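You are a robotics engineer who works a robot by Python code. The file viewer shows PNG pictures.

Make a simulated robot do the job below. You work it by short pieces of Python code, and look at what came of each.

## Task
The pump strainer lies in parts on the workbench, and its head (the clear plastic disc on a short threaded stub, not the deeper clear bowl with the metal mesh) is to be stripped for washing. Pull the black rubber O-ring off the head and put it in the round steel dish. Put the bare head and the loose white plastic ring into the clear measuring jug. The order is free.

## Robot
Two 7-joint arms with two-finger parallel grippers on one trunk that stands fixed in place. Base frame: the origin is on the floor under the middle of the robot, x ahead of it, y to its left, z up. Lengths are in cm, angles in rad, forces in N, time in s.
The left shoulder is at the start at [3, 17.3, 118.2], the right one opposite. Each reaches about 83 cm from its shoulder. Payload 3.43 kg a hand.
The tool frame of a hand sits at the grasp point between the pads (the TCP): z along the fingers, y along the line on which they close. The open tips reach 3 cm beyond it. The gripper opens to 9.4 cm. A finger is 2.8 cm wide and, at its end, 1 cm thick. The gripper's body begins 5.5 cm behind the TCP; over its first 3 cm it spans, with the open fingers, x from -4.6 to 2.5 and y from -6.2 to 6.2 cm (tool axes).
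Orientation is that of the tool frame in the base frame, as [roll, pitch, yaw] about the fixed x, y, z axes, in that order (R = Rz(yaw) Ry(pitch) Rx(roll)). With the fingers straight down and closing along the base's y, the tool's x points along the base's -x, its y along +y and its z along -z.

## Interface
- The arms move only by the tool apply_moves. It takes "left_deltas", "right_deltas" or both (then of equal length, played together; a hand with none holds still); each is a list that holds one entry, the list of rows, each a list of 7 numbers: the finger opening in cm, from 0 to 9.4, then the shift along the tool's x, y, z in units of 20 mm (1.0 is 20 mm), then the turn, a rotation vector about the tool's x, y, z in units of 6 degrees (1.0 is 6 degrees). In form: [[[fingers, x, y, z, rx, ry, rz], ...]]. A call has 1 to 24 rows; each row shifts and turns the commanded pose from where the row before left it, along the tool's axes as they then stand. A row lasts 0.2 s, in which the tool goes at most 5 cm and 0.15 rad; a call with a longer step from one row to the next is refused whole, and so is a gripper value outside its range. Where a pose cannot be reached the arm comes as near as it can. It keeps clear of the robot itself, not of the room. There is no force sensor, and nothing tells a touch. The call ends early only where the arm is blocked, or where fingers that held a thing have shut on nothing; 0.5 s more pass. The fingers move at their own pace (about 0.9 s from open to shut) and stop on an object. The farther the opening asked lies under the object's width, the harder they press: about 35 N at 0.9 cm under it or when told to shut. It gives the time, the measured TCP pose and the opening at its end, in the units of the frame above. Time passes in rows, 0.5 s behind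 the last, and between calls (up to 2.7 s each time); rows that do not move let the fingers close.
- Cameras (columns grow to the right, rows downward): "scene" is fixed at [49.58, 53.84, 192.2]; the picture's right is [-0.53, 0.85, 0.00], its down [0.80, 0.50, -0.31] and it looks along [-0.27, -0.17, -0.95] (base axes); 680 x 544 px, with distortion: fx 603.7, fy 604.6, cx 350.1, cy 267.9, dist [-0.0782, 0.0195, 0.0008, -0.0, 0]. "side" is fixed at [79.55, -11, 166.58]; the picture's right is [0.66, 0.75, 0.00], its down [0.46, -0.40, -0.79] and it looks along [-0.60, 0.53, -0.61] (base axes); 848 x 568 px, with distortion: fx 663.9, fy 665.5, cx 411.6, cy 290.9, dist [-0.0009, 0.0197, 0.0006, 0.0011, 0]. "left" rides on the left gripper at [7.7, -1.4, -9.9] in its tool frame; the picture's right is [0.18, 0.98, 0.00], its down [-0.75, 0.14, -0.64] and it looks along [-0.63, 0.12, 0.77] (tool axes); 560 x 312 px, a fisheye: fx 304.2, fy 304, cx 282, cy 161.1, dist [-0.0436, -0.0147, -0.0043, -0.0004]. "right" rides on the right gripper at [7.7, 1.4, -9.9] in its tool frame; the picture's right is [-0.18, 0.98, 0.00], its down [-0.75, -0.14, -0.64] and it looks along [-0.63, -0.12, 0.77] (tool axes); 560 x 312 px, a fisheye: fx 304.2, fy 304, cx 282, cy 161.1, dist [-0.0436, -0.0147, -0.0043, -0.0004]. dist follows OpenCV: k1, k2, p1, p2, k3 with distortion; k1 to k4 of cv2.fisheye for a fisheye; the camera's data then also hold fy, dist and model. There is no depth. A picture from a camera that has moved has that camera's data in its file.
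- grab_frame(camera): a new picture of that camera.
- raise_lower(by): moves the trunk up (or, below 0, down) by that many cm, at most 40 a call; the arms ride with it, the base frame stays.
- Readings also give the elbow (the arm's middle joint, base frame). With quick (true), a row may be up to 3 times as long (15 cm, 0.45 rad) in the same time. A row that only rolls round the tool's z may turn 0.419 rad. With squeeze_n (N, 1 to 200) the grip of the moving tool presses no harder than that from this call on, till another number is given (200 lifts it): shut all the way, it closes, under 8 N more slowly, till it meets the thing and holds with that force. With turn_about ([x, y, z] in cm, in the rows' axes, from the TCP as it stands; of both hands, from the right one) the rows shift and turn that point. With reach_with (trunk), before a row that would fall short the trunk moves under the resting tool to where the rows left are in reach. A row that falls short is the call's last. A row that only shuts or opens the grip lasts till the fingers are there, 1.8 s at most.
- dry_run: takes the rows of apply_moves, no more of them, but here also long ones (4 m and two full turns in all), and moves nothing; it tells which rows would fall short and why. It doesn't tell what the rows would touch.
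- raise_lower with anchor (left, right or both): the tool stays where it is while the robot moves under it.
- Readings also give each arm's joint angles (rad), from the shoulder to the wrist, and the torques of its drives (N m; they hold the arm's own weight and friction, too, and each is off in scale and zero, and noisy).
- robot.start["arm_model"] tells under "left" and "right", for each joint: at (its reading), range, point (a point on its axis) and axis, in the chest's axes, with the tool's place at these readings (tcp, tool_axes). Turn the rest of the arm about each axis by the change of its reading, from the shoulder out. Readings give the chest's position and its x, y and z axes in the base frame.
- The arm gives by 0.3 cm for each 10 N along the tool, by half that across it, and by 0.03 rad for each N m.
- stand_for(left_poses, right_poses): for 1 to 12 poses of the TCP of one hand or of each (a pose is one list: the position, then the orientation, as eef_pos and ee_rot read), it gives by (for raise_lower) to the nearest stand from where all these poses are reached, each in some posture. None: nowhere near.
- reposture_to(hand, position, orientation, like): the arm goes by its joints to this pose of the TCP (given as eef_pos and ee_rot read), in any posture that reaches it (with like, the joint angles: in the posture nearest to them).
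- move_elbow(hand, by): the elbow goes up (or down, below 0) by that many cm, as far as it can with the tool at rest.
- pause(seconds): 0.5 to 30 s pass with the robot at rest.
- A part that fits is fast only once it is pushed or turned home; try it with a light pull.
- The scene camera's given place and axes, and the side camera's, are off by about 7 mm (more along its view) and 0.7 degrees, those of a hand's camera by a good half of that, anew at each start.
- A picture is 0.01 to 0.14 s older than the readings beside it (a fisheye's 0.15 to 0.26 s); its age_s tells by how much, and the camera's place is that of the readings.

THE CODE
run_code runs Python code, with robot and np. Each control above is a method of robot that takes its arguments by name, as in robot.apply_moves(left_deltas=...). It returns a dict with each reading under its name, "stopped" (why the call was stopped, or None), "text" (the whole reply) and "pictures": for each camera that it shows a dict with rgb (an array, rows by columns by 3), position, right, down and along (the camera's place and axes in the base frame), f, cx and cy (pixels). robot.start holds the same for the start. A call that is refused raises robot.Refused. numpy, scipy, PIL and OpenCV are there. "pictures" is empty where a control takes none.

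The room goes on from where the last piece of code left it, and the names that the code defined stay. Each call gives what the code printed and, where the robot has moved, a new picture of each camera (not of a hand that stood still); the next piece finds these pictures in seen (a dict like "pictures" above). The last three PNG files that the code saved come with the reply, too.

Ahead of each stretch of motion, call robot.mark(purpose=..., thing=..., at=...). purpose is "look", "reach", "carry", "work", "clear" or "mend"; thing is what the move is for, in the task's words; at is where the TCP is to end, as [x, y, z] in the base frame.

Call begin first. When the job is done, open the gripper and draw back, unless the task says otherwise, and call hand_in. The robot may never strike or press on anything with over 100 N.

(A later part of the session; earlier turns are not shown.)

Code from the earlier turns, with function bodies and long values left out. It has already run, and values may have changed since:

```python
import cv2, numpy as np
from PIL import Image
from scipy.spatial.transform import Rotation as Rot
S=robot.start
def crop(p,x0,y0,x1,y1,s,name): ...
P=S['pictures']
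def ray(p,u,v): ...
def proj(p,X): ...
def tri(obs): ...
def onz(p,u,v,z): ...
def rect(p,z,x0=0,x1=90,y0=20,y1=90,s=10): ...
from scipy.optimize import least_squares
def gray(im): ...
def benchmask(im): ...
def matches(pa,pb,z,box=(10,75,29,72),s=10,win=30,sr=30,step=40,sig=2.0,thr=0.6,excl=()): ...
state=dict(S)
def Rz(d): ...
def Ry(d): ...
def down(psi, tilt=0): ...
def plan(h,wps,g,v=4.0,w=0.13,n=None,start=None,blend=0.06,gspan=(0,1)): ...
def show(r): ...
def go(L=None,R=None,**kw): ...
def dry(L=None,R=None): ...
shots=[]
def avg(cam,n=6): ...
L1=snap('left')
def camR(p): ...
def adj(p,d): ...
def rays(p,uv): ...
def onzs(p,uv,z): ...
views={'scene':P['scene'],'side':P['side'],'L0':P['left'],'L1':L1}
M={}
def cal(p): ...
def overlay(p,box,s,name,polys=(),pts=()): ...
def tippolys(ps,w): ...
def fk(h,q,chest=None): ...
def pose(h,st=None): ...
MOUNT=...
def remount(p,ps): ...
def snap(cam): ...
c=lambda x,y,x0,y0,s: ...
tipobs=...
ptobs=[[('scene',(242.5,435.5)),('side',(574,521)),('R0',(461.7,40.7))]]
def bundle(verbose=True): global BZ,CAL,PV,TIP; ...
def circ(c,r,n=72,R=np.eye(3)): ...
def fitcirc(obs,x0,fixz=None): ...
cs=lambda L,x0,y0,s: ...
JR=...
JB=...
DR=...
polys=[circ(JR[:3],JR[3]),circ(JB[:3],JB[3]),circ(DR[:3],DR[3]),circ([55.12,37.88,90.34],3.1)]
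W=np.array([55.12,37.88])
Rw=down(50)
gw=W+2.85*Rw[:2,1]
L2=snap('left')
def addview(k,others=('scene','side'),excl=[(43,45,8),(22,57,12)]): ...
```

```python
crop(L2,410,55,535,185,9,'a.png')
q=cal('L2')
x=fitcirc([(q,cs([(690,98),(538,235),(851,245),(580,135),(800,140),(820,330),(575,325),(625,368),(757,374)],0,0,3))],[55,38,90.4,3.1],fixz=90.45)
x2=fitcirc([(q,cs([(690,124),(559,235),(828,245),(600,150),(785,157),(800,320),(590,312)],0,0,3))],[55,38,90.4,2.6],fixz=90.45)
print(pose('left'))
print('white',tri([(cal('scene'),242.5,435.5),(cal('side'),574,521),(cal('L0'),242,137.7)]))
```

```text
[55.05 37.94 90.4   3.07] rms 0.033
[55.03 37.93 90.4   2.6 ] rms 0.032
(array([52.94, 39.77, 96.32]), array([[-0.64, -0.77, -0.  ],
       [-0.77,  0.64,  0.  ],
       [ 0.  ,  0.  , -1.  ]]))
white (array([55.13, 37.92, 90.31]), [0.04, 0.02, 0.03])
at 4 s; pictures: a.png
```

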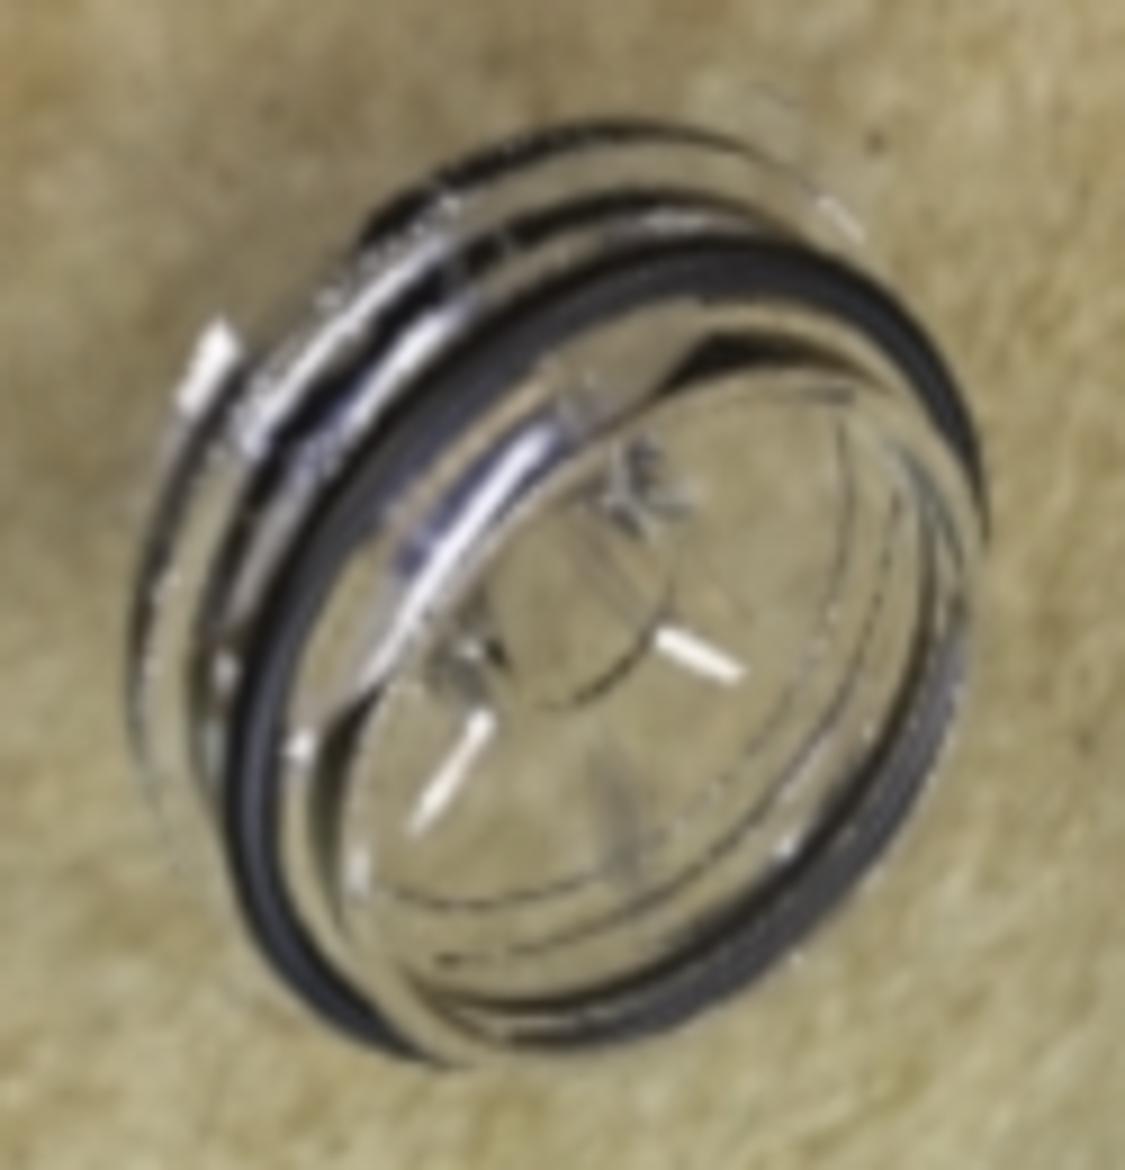

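```python
W=np.array([55.06,37.93]);gw=W+2.68*Rw[:2,1]
robot.mark(purpose='reach',thing='loose white plastic ring',at=[gw[0],gw[1],93.08])
rows=plan('left',[([gw[0],gw[1],93.08],Rw)],2.8,v=1.3)+[[0,0,0,0,0,0,0]]
go(rows,squeeze_n=15)
print(pose('left'))
L3=snap('left');crop(L3,130,30,400,220,5,'a.png')
```

```text
left [52.9, 39.82, 93.05] [3.141, 0.001, -2.269] w 0.69 q [ 0.37  0.93 -0.1   1.22 -0.31  0.87  0.63] tq [ -4.01 -15.38   1.79  -3.74   0.03  -0.08  -0.03] elb [29.22, 32.76, 130.34]
right [42.88, 2.22, 135.85] [-3.141, -0.001, -3.141] w 9.39 q [-0.74  0.6  -0.14  0.94 -0.21  1.8   0.58] tq [ -4.19 -18.76   1.96  -5.88   0.18  -0.04  -0.07] elb [19.2, -12.88, 146.26]
t 6.8 stopped None chest [0.05, -0.03, 118.29]
(array([53.01, 39.78, 93.03]), array([[-0.64, -0.77,  0.  ],
       [-0.77,  0.64,  0.  ],
       [-0.  ,  0.  , -1.  ]]))
at 7 s; pictures: scene, left, side, a.png
```

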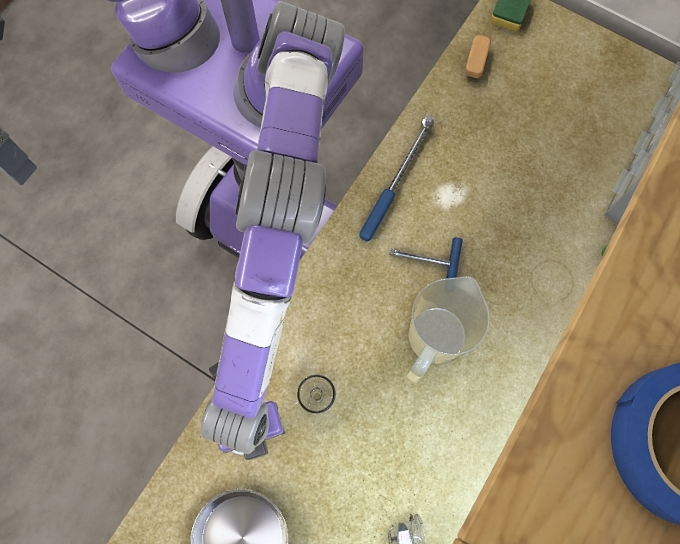

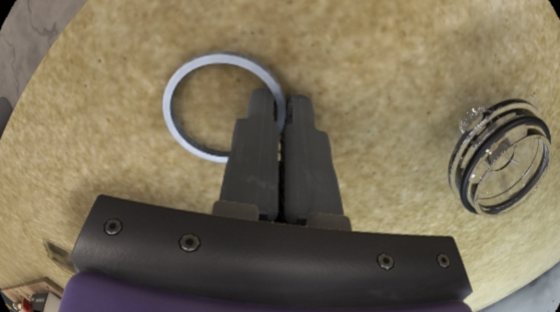

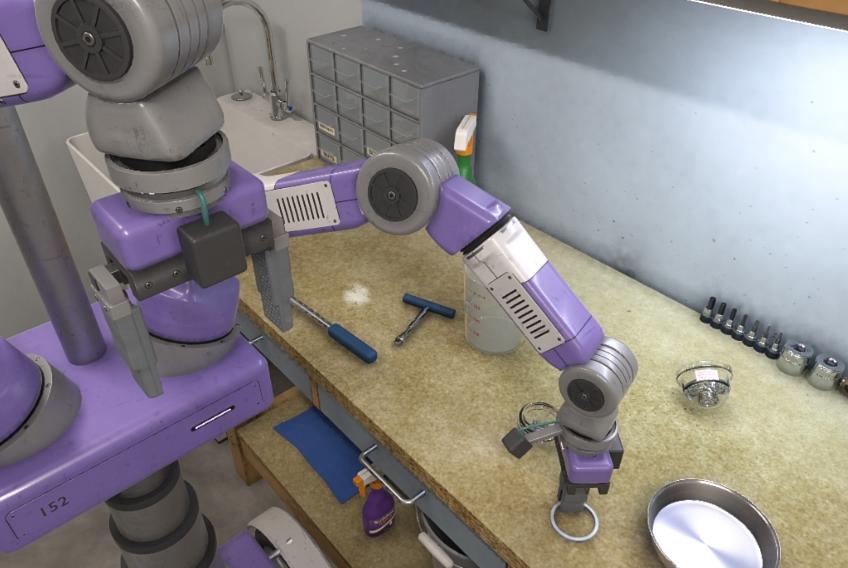

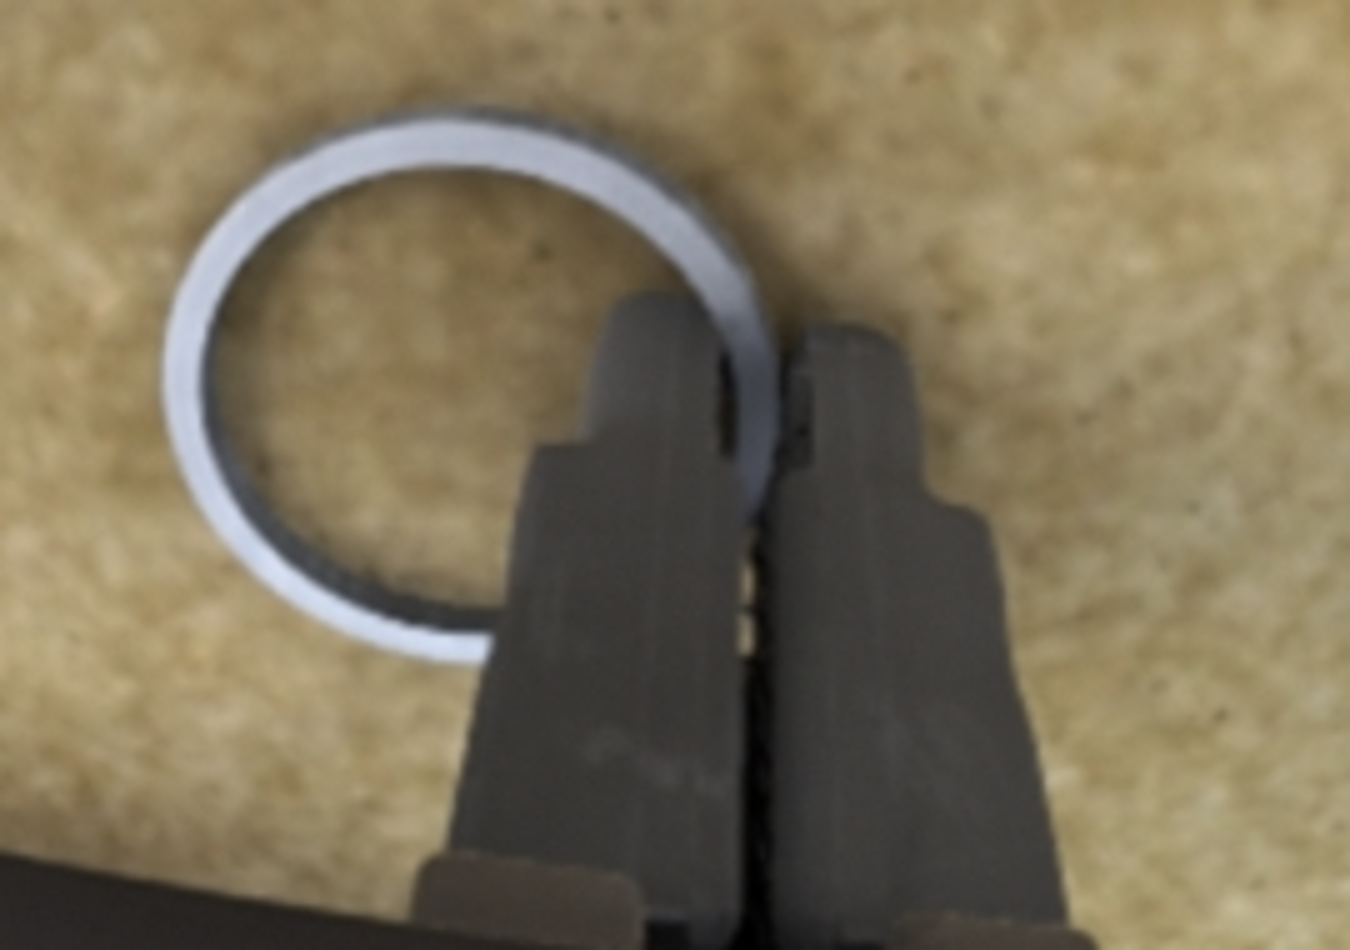

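```python
views['L3']=L3;addview('L3',('scene','L2'),excl=[(43,45,8),(22,57,12),(54,39,6)]);bundle()
def pinhole(p,X,half=5.0,n=900):
    # virtual upright pinhole view aimed at X
    o=np.array(p['position']);a=np.array(X)-o;D=np.linalg.norm(a);a/=D
    r=np.cross(a,[0,0,1.]);r/=np.linalg.norm(r);d=np.cross(a,r);f=n/2*D/half
    q=dict(position=o,right=r,down=d,along=a,f=f,fy=f,cx=n/2,cy=n/2,dist=np.zeros(5),model='radial')
    U,V=np.meshgrid(np.arange(n),np.arange(n));dirs=((U.ravel()-n/2)/f)[:,None]*r+((V.ravel()-n/2)/f)[:,None]*d+a
    uv=proj(p,o+dirs).reshape(n,n,2).astype(np.float32)
    q['rgb']=cv2.remap(np.asarray(p['rgb']).astype(np.uint8),uv[...,0],uv[...,1],cv2.INTER_CUBIC);return q
Q={k:pinhole(cal(k),[43,44.8,93.3]) for k in('L1','L2','L3','scene','side')}
for n,k in zip('abc',('L1','L2','L3')): Image.fromarray(Q[k]['rgb']).save(n+'.png')
# shelf: front edge seen by scene, light strip / bracket by side
for z in(140,150,160): print(z,onzs(cal('scene'),[(560,338),(660,130)],z))
for uv in[(700,3),(840,25),(543,28)]:
    o,d=ray(cal('side'),*uv);print(uv,[o+d*(y-o[1])/d[1] for y in(62,75,88)])
J=np.array([23.15,57.0]);gj=J+1.7*Rw[:2,1]
rows=plan('left',[([52,41,104],Rw),([36,51,113],Rw),([gj[0],gj[1],111.5],Rw)],0);print(len(rows));dry(rows)
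```

```text
scene L3 30 [-0.04  0.14]
L2 L3 37 [-0.04  0.14]
bench 90.074 +- 0.206 rms 0.38 tip [1.36 0.08 2.9 ] [0.02 0.02 0.2 ]
scene [ 0.16  0.14 -1.75] [-0.32  0.76 -0.03] sd [0.17 0.16 0.21] [0.08 0.1  0.1 ]
side [0.25 0.44 0.67] [ 0.09 -0.35  0.  ] sd [0.1  0.16 0.16] [0.02 0.08 0.06]
left [0.17 0.03 0.04] [ 0.23  0.14 -0.  ] sd [0.03 0.13 0.16] [0.05 0.08 0.09]
right [-0.11 -0.14 -0.09] [-0.09 -0.31  0.05] sd [0.06 0.14 0.18] [0.24 0.19 0.21]
L0 [0.   0.03 0.01] [-0.11  0.05  0.04]
L1 [ 0.06 -0.    0.  ] [-0.03  0.1  -0.03]
R0 [-0.  0.  0.] [-0.01 -0.01 -0.  ]
L2 [-0.03 -0.01  0.01] [ 0.05 -0.03  0.01]
L3 [ 0.01 -0.01 -0.04] [ 0.1  -0.08 -0.01]
140 [[ 30.33  65.54 140.  ]
 [  4.67  65.19 140.  ]]
150 [[ 34.    63.46 150.  ]
 [ 13.11  63.17 150.  ]]
160 [[ 37.67  61.38 160.  ]
 [ 21.54  61.15 160.  ]]
(700, 3) [array([ 42.95,  62.  , 147.03]), array([ 36.41,  75.  , 143.66]), array([ 29.87,  88.  , 140.3 ])]
(840, 25) [array([ 56.93,  62.  , 147.57]), array([ 52.89,  75.  , 144.31]), array([ 48.85,  88.  , 141.04])]
(543, 28) [array([ 22.39,  62.  , 140.19]), array([ 12.16,  75.  , 135.6 ]), array([  1.94,  88.  , 131.01])]
14
every row is in reach
at 7 s; pictures: scene, side, a.png, b.png, c.png
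```

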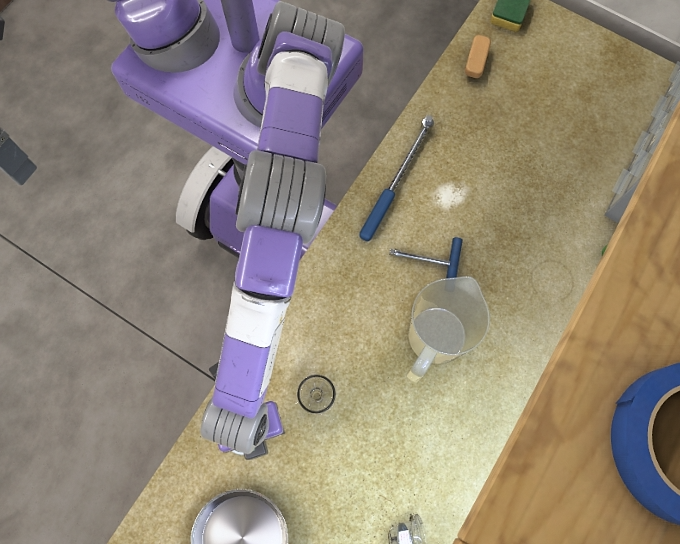

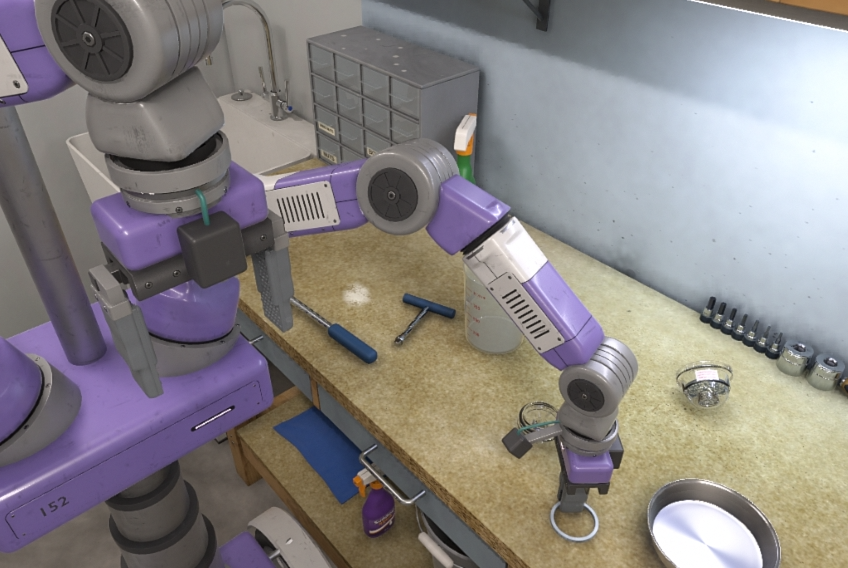

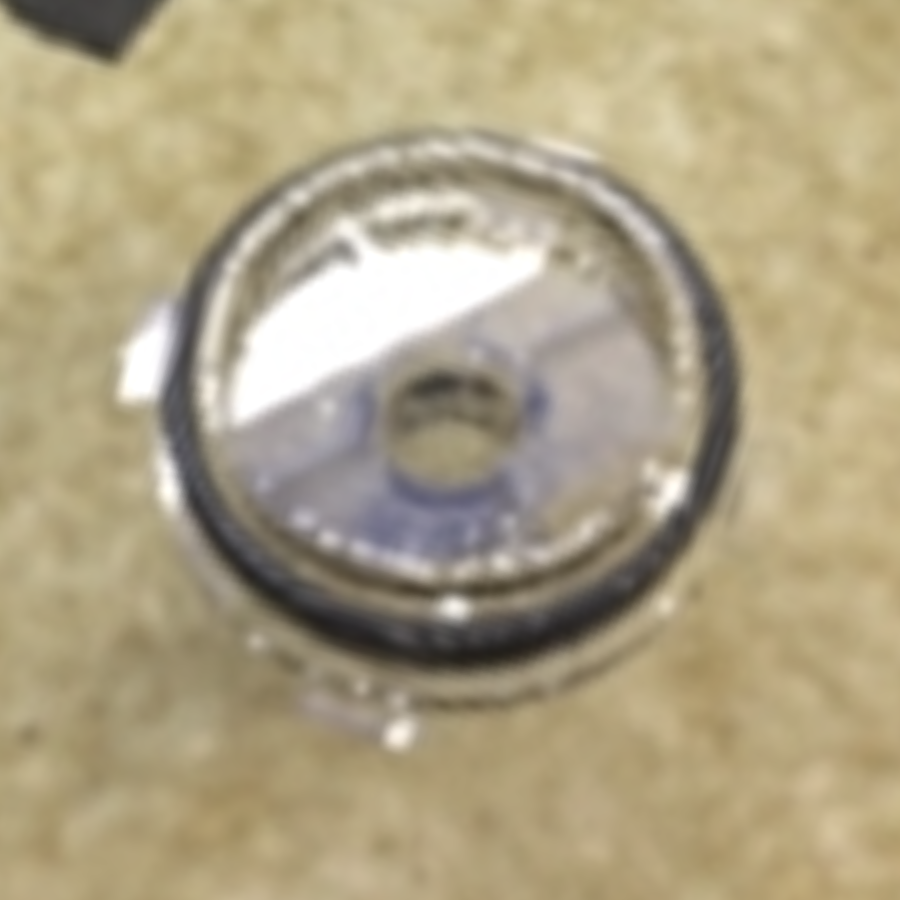

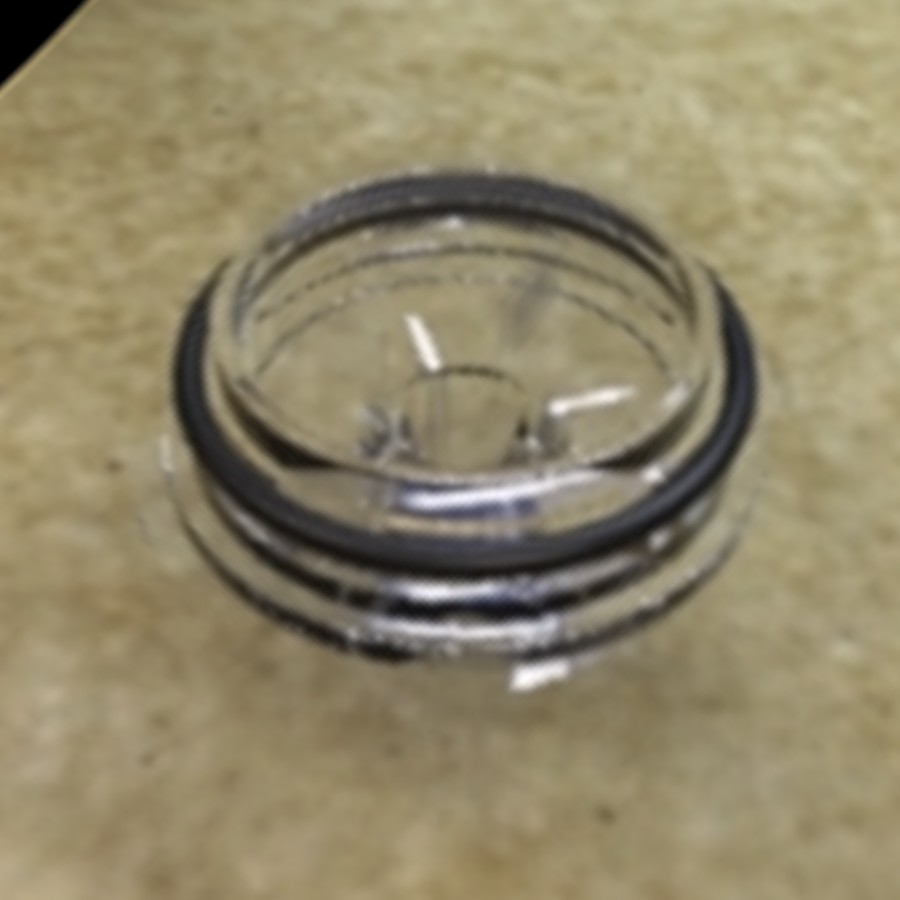

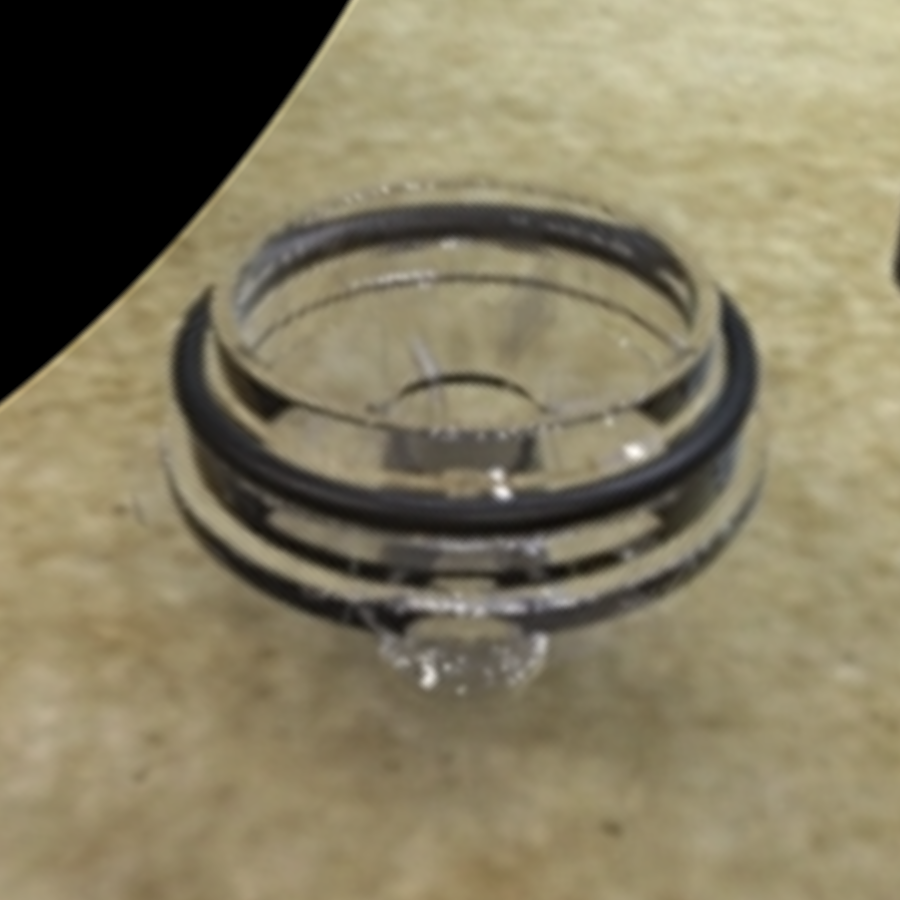

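```python
robot.mark(purpose='carry',thing='loose white plastic ring',at=[gj[0],gj[1],100])
go(plan('left',[([52,41,103],Rw),([37,50,112],Rw),([gj[0],gj[1],110.5],Rw)],0))
L4=snap('left');S4=snap('side');print(pose('left'),gj)
overlay(cal(L4),(0,0,560,312),3,'a.png',[circ([23.15,57,104.65],5.8),circ([23.15,57,90.2],4.75)])
```

```text
left [21.65, 57.91, 110.31] [-3.139, 0.004, -2.264] w 0.66 q [ 0.87  0.18 -0.23  1.7  -0.14  0.96 -0.15] tq [ -1.85 -11.57   0.99  -4.5   -0.13  -0.08   0.  ] elb [8.72, 35.26, 144.92]
right [42.89, 2.23, 135.85] [-3.141, -0.001, -3.141] w 9.39 q [-0.74  0.6  -0.14  0.94 -0.21  1.8   0.58] tq [ -4.1  -18.41   2.12  -6.18   0.16  -0.03  -0.05] elb [19.2, -12.88, 146.26]
t 10.0 stopped None chest [0.06, -0.03, 118.32]
(array([ 21.67,  57.92, 110.27]), array([[-0.64, -0.77,  0.  ],
       [-0.77,  0.64,  0.  ],
       [-0.  , -0.  , -1.  ]])) [21.85 58.09]
at 10 s; pictures: scene, left, side, a.png
```

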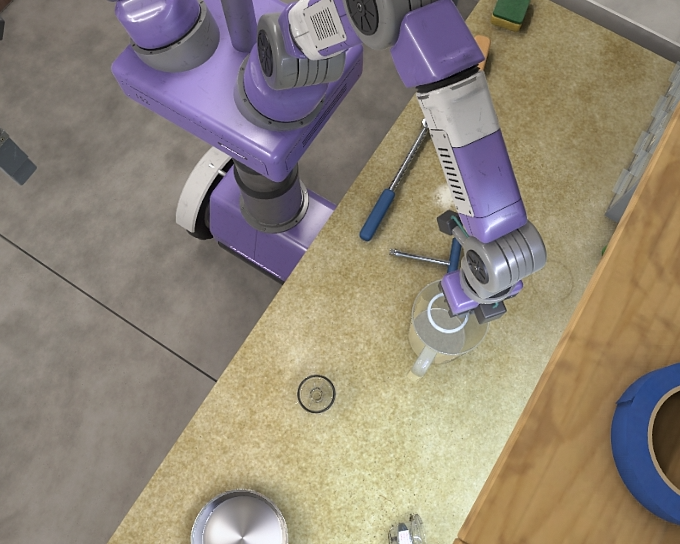

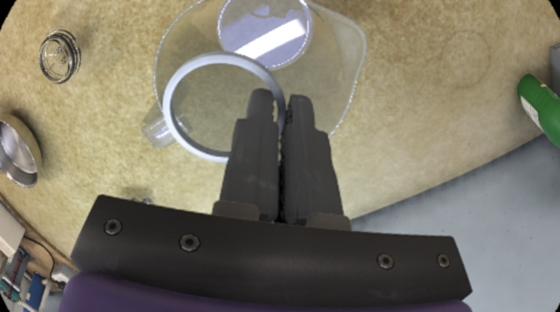

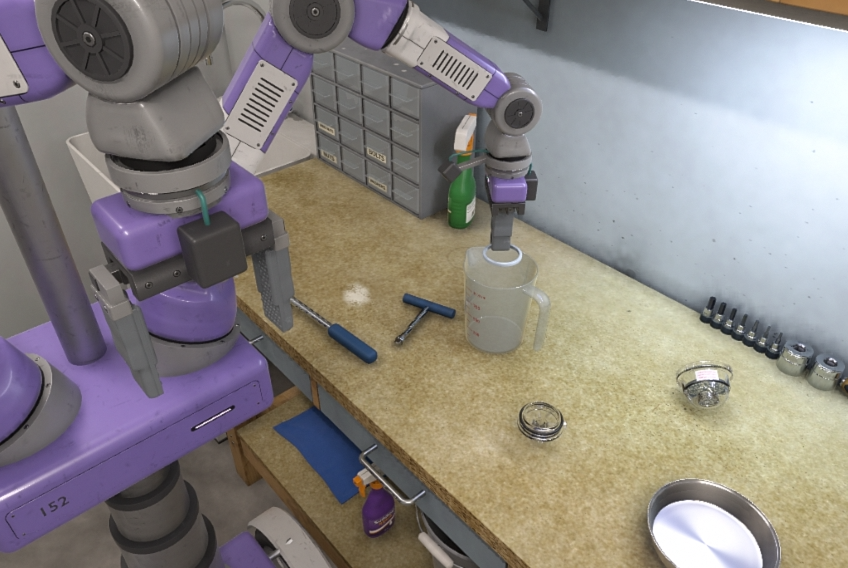

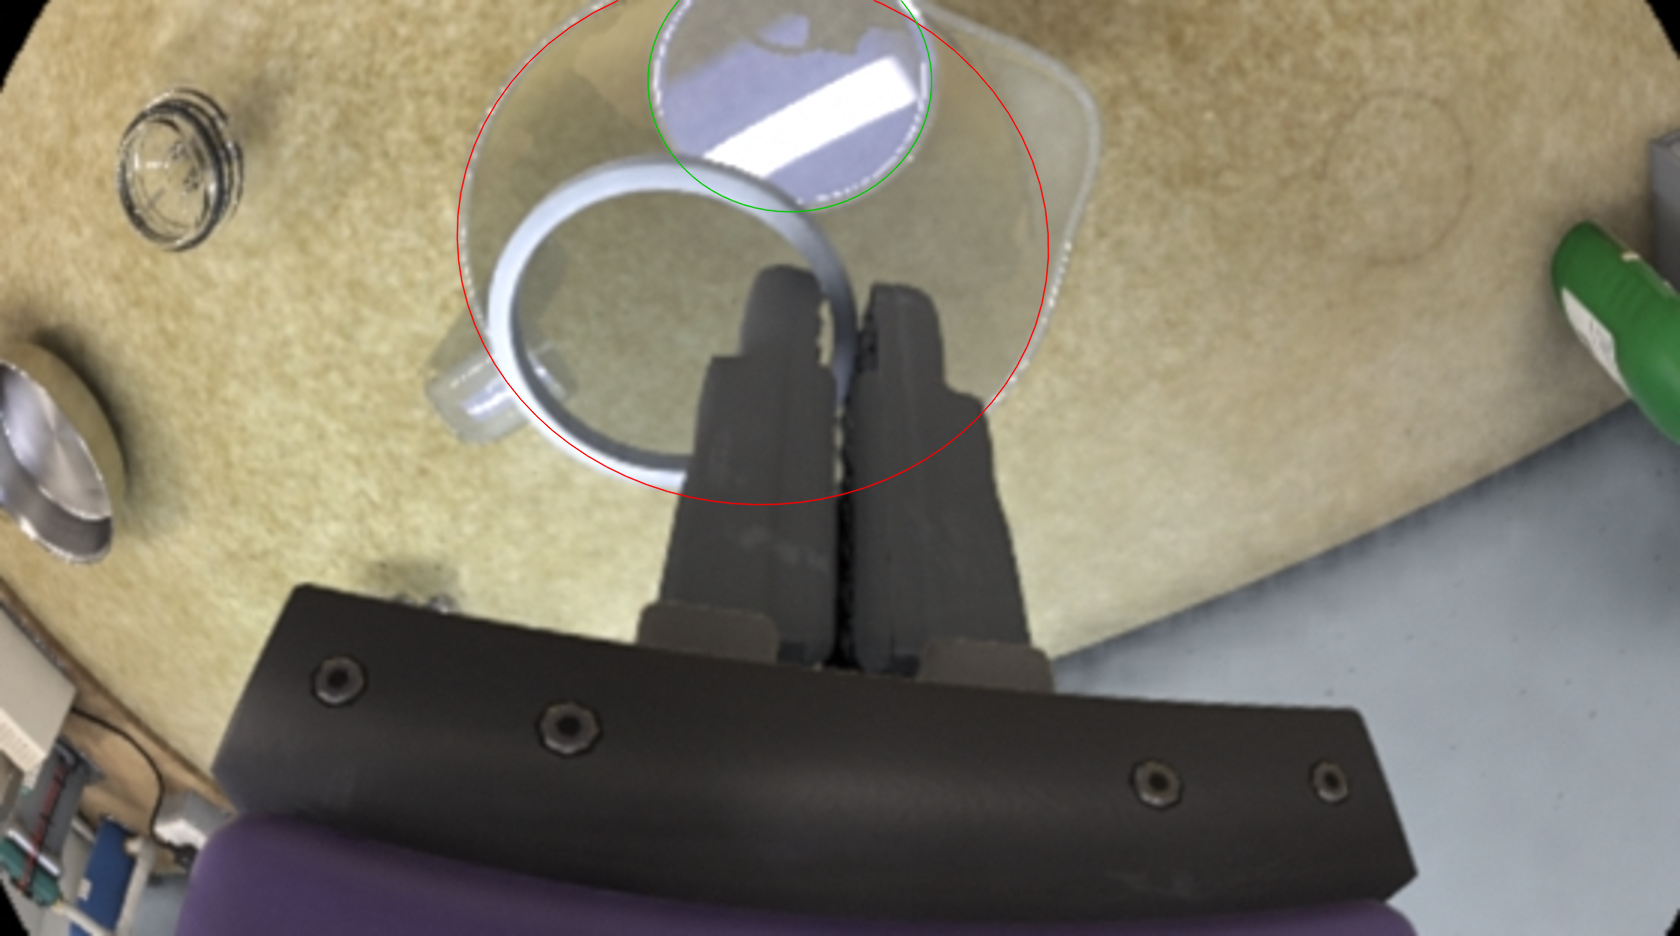

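```python
J=np.array([23.1,57.0]);gj=J+1.8*Rw[:2,1]
robot.mark(purpose='carry',thing='loose white plastic ring',at=[gj[0],gj[1],99.9])
go(plan('left',[([gj[0],gj[1],99.9],Rw)],0,v=2.5));print(pose('left')[0],gj)
L5=snap('left')
robot.mark(purpose='clear',thing='loose white plastic ring',at=[gj[0],gj[1],99.9])
go([[1.6,0,0,0,0,0,0]])
L6=snap('left');S6=snap('side')
crop(L5,0,0,560,312,2,'a.png');crop(S6,440,190,580,370,6,'b.png')
```

```text
left [21.52, 58.03, 99.84] [-3.14, 0.0, -2.274] w 0.66 q [ 0.92  0.37 -0.24  1.77 -0.09  0.69 -0.2 ] tq [ -1.71 -14.21   0.6   -3.41  -0.01  -0.06  -0.04] elb [11.19, 39.13, 141.01]
right [42.92, 2.24, 135.84] [-3.141, -0.001, -3.141] w 9.39 q [-0.74  0.6  -0.14  0.94 -0.21  1.8   0.58] tq [ -3.76 -18.26   1.72  -5.9    0.11  -0.04   0.  ] elb [19.2, -12.88, 146.26]
t 11.7 stopped None chest [0.09, -0.01, 118.32]
[21.77 58.05 99.93] [21.72 58.16]
left [21.48, 58.01, 99.86] [-3.14, 0.0, -2.274] w 1.57 q [ 0.92  0.37 -0.24  1.77 -0.09  0.69 -0.2 ] tq [ -1.64 -14.05   0.67  -3.53  -0.03  -0.02  -0.01] elb [11.19, 39.13, 141.01]
right [42.92, 2.24, 135.84] [-3.141, -0.001, -3.141] w 9.39 q [-0.74  0.6  -0.14  0.94 -0.21  1.8   0.58] tq [ -3.92 -18.27   2.09  -6.03   0.13  -0.05  -0.04] elb [19.2, -12.88, 146.26]
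t 12.2 stopped None chest [0.08, -0.02, 118.32]
at 12 s; pictures: scene, left, side, a.png, b.png
```

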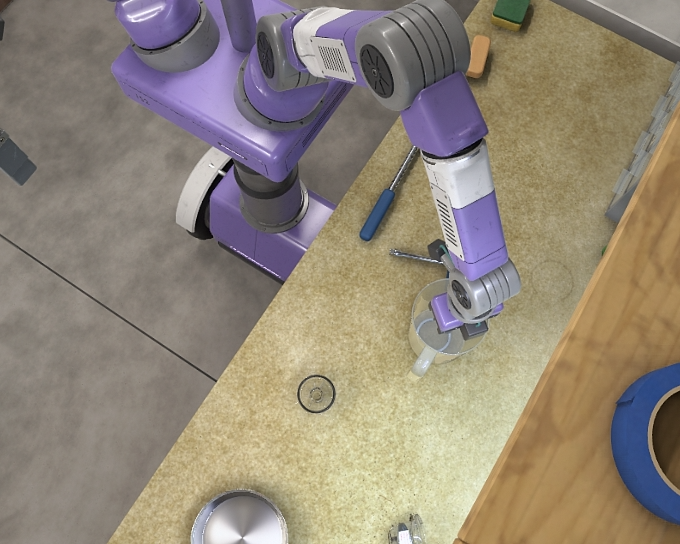

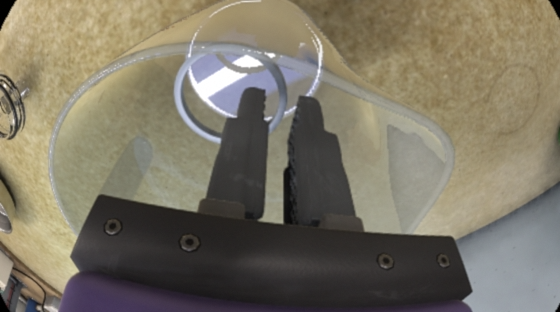

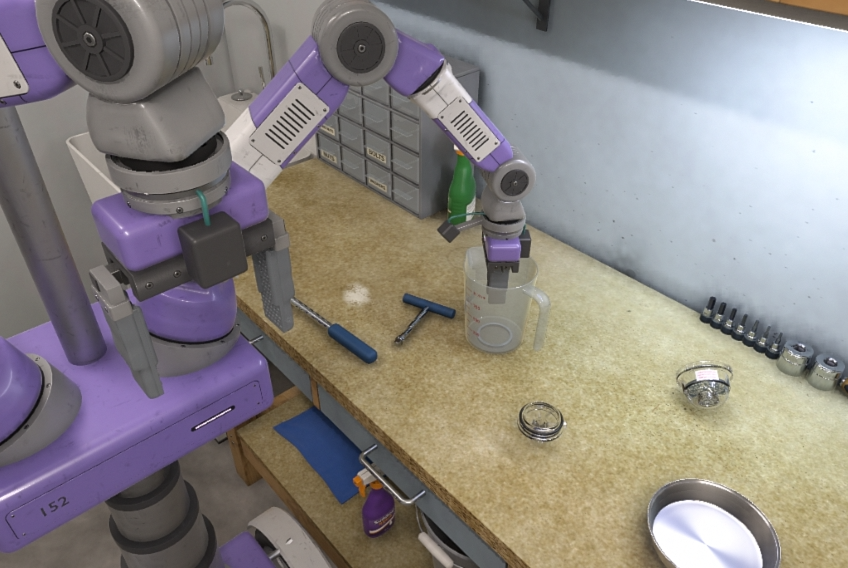

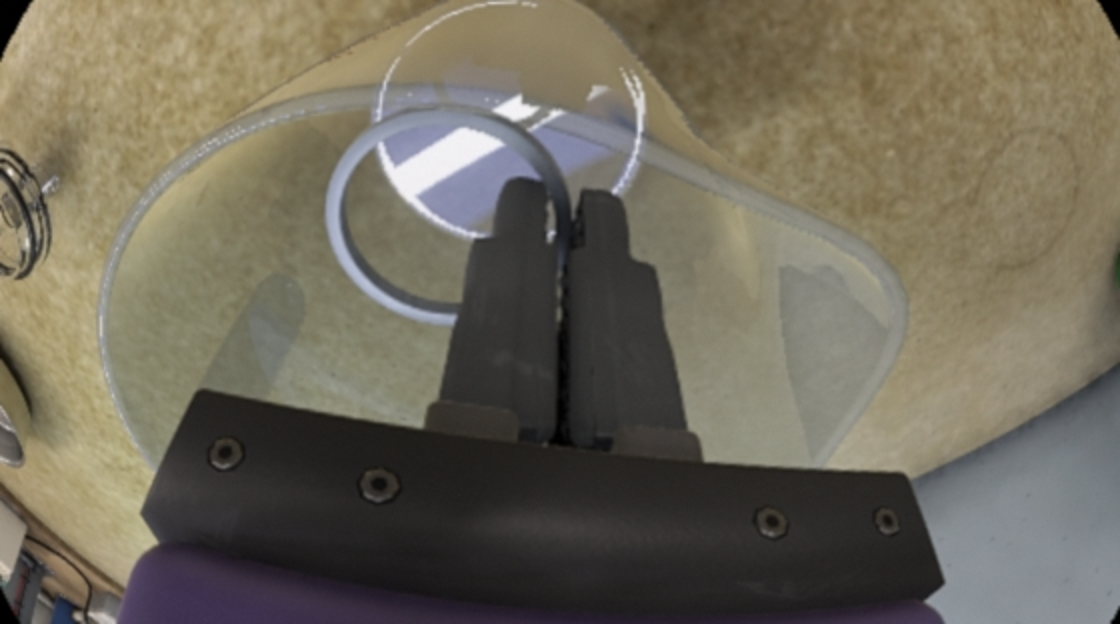

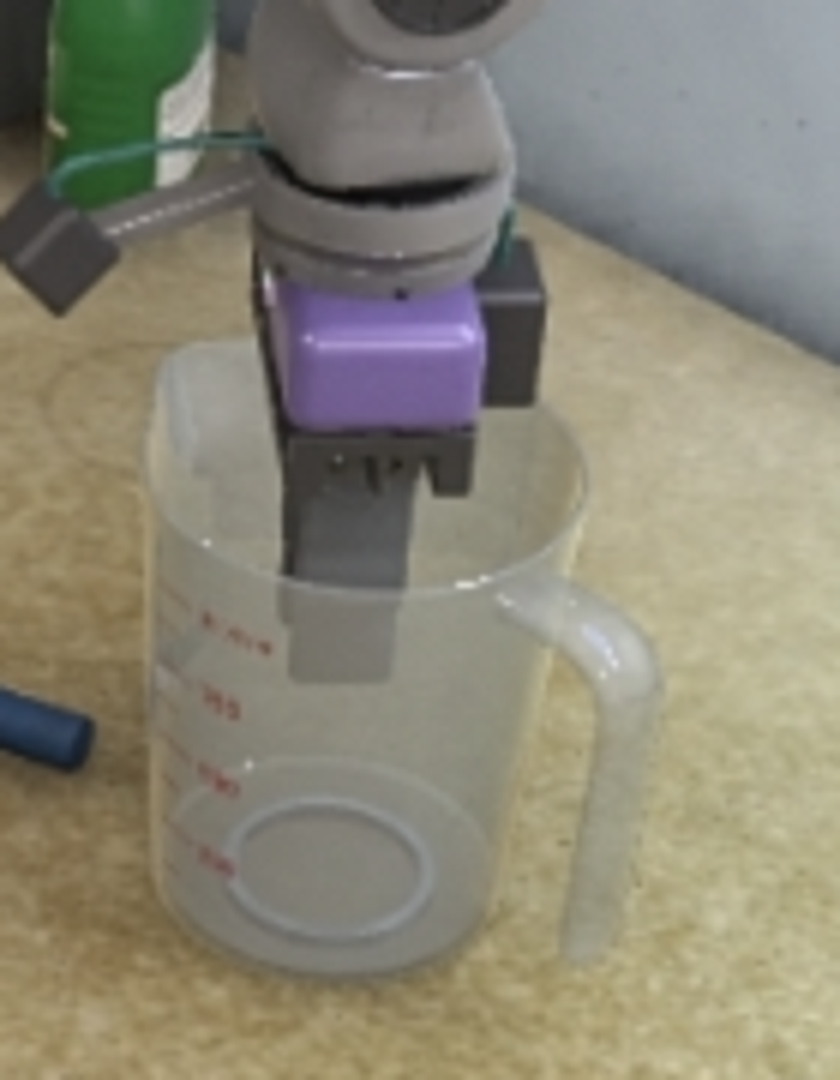

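```python
sc=cal('scene')
OR=fitcirc([(Q['L2'],[(188,385),(200,440),(260,505),(360,545),(460,556),(580,540),(690,485),(742,385),(732,315),(200,315)]),
 (Q['L3'],[(188,365),(215,440),(290,485),(380,506),(470,511),(570,500),(680,460),(742,370),(195,330)]),
 (Q['L1'],[(178,400),(195,495),(270,590),(370,638),(460,645),(570,622),(680,535),(722,400),(700,285),(205,285)]),
 (sc,cs([(235,390),(415,208),(594,390),(415,571),(288,262),(542,262),(542,518),(288,518)],275,355,10))],[43,44.8,94,2.95])
TOP=fitcirc([(Q['L3'],[(212,310),(722,315),(460,180),(300,215),(620,208)]),(Q['L2'],[(215,335),(720,335),(460,170),(300,213)])],[43,44.8,94.5,2.7])
FL=fitcirc([(Q['L3'],[(165,460),(195,535),(270,595),(350,625),(560,630),(660,597),(745,530),(768,450)]),(Q['L2'],[(165,465),(200,550),(300,638),(380,660),(560,655),(660,615),(735,540)])],[43,44.8,92.5,3.3])
hc=OR[:2]
polys=[circ(OR[:3],OR[3]),circ(TOP[:3],TOP[3]),circ(FL[:3],FL[3]),circ([*hc,BZ],1.05)]
for n,k in zip('abc',('L1','L2','L3')): overlay(Q[k],(0,0,900,900),1,n+'.png',polys)
for k,uv in [('L1',(145,355)),('L1',(355,715)),('L2',(540,675)),('L2',(150,520))]:
    X=onzs(Q[k],[uv],FL[2]+0.2)[0]-OR[:3];print('lug',np.hypot(*X[:2]),np.degrees(np.arctan2(X[1],X[0])))
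```

```text
[43.07 44.95 94.65  2.93] rms 0.04
[43.32 44.58 95.51  2.52] rms 0.02
[43.07 45.02 93.42  3.31] rms 0.027
lug 3.499621456196259 135.8670666584847
lug 3.5105467855176276 -136.13971559825816
lug 3.560836844083951 -51.13435750955162
lug 3.5622998635602854 -128.6490454593069
at 12 s; pictures: a.png, b.png, c.png
```

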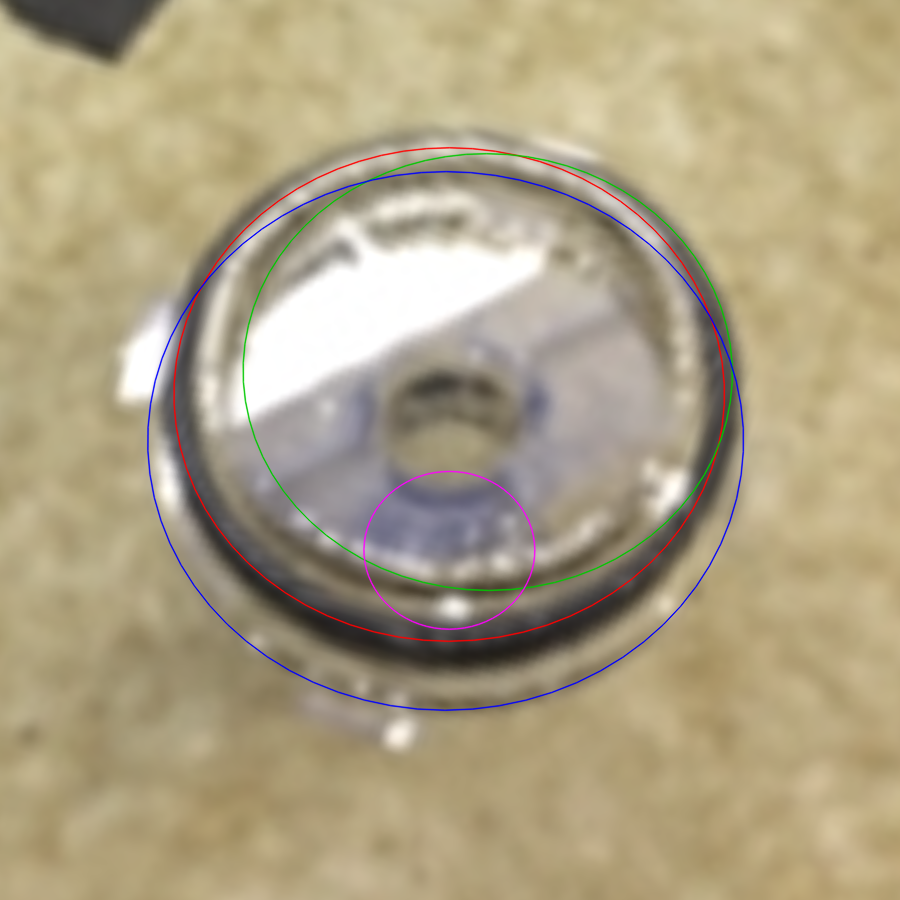

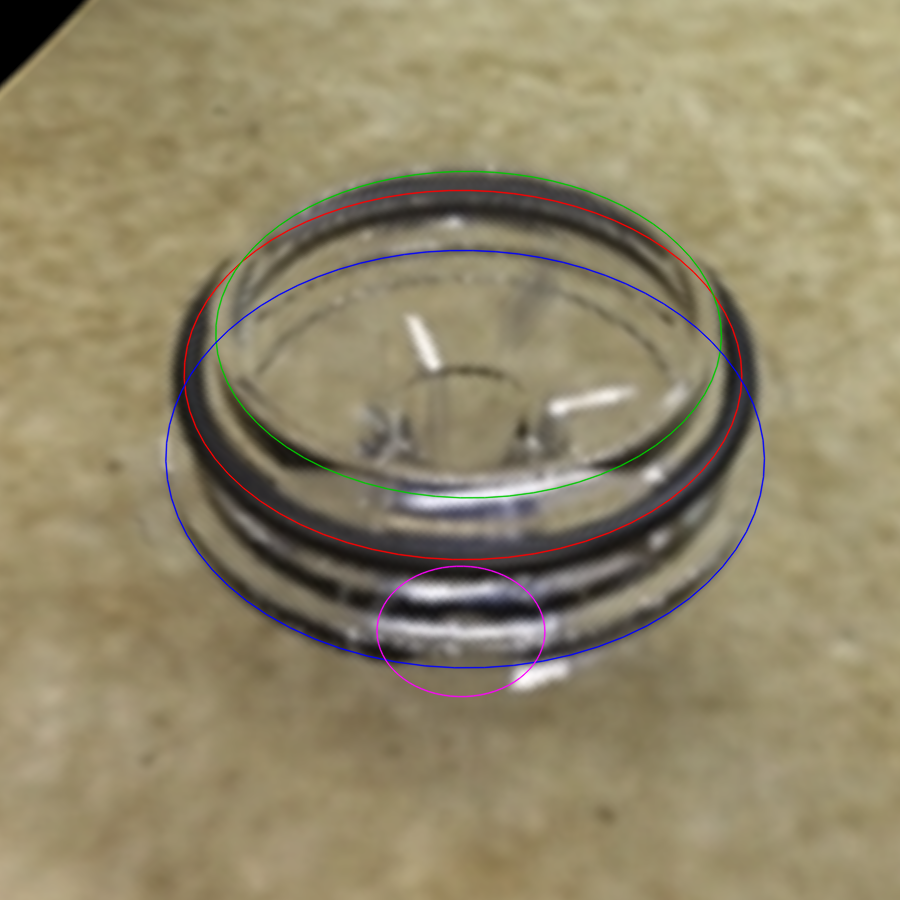

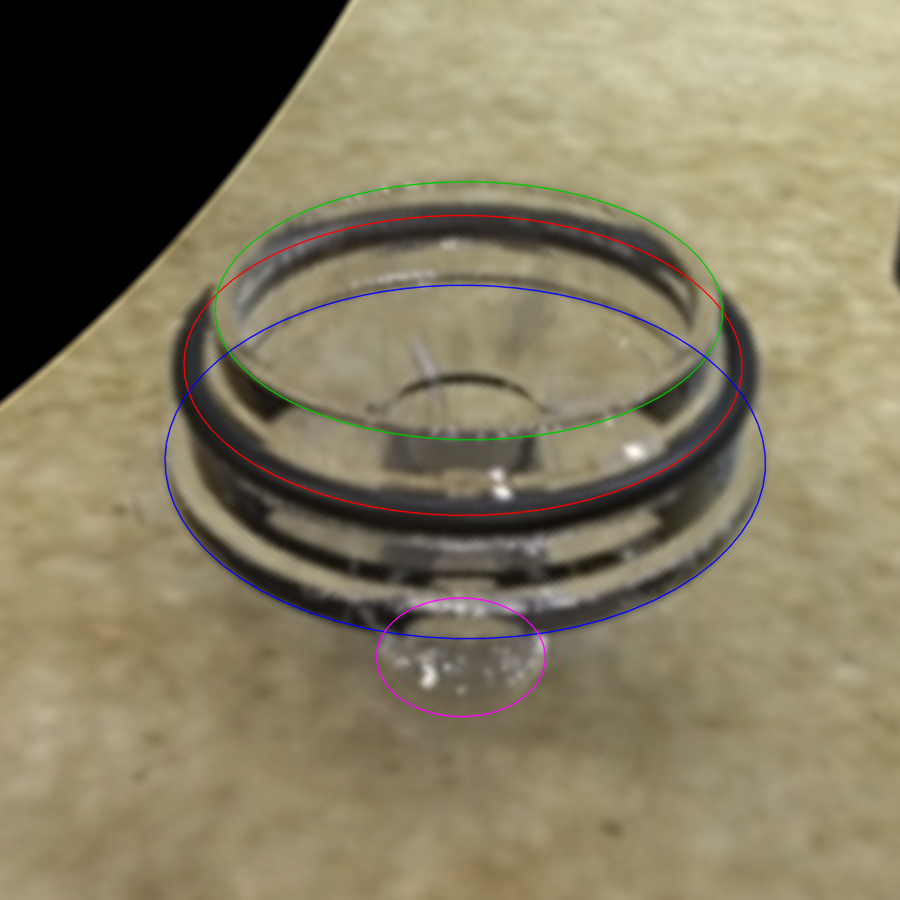

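```python
HC=np.array([43.07,44.97])
def ik(h,t,R,q0):
    m=S['arm_model'][h];lo,hi=np.array(m['range']).T
    def f(q):
        a,B,_=fk(h,q);return np.r_[a-t,20*Rot.from_matrix(R.T@B).as_rotvec(),0.05*(q-q0)]
    s=least_squares(f,np.clip(q0,lo+1e-3,hi-1e-3),bounds=(lo,hi));return s.x,np.linalg.norm(s.fun[:6])
for hd in(60,75,90):
    Rr=down(hd,90);t=np.r_[HC,107]-1.5*Rr[:,2]
    q,e=ik('right',t,Rr,np.array(state['right_joint angles']));print(hd,q,round(e,3),fk('right',q)[2][[3,5]].tolist())
    rows=plan('right',[(t-9*Rr[:,2],Rr)],(9.4,4.5));print(len(rows))
    rows+=plan('right',[(t,Rr)],4.5,start=(t-9*Rr[:,2],Rr))
    dry(R=rows)
p0=pose('left')[0]
rowsL=plan('left',[([p0[0],p0[1],112],Rw),([35,50,111.5],Rw),([*HC,100.5],Rw)],(1.6,7.6),gspan=(0.35,0.8),blend=0.05);print(len(rowsL));dry(rowsL)
for tl in(20,25,30):
    Rd=down(25,tl);t=np.array([68,46.7,90.5+3.1*np.sin(np.radians(tl))+0.3])-2.45*Rd[:,2]
    q,e=ik('left',t,Rd,np.array([0.37,0.93,-0.1,1.22,-0.31,0.87,0.63]));print(tl,t,q,e)
    dry(plan('left',[([*HC,115],Rw),(t,Rd)],6,v=12,w=0.4))
```

```text
60 [-1.01  1.45 -0.16  1.32 -0.09 -0.9   0.03] 0.001 [[20.726000112016035, 8.01067371612785, 128.17987528829445], [32.06628314190764, 25.919880378206223, 106.99743702687422]]
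16
every row is in reach
75 [-0.65  1.47  0.23  1.23 -0.74 -0.75  0.03] 0.0 [[28.467725462678008, 1.630220026013928, 125.18371275781634], [37.37168143677963, 23.72096468433115, 106.99740991590711]]
17
every row is in reach
90 [-0.62  1.54  0.17  0.99 -1.31 -0.8   0.57] 0.001 [[29.07542409714748, 1.562248434268299, 122.61684120329016], [43.06522303244715, 22.970003935343446, 106.99631138569603]]
18
every row is in reach
13
every row is in reach
20 [67.24 46.35 94.16] [ 0.41  1.4  -0.13  0.23 -0.21  0.99  0.04] 0.8734416162678978
left hand would fall short: row 7 (row 7: the arm is stretched; short by 2.5 cm and 0.035 rad; no clear posture reaches the last pose from here; it does with the tool turned by [0.227, -0.471, 0.0] rad about the base axes; with reach_with the robot looks for a place from which the rows are in reach)
25 [67.06 46.26 94.33] [ 0.42  1.27 -0.02  0.51 -0.38  0.8   0.13] 0.0007380051097889259
every row is in reach
30 [66.89 46.18 94.47] [ 0.42  1.15 -0.03  0.77 -0.46  0.57  0.23] 0.00020486397667461082
every row is in reach
at 12 s; pictures: scene, side
```

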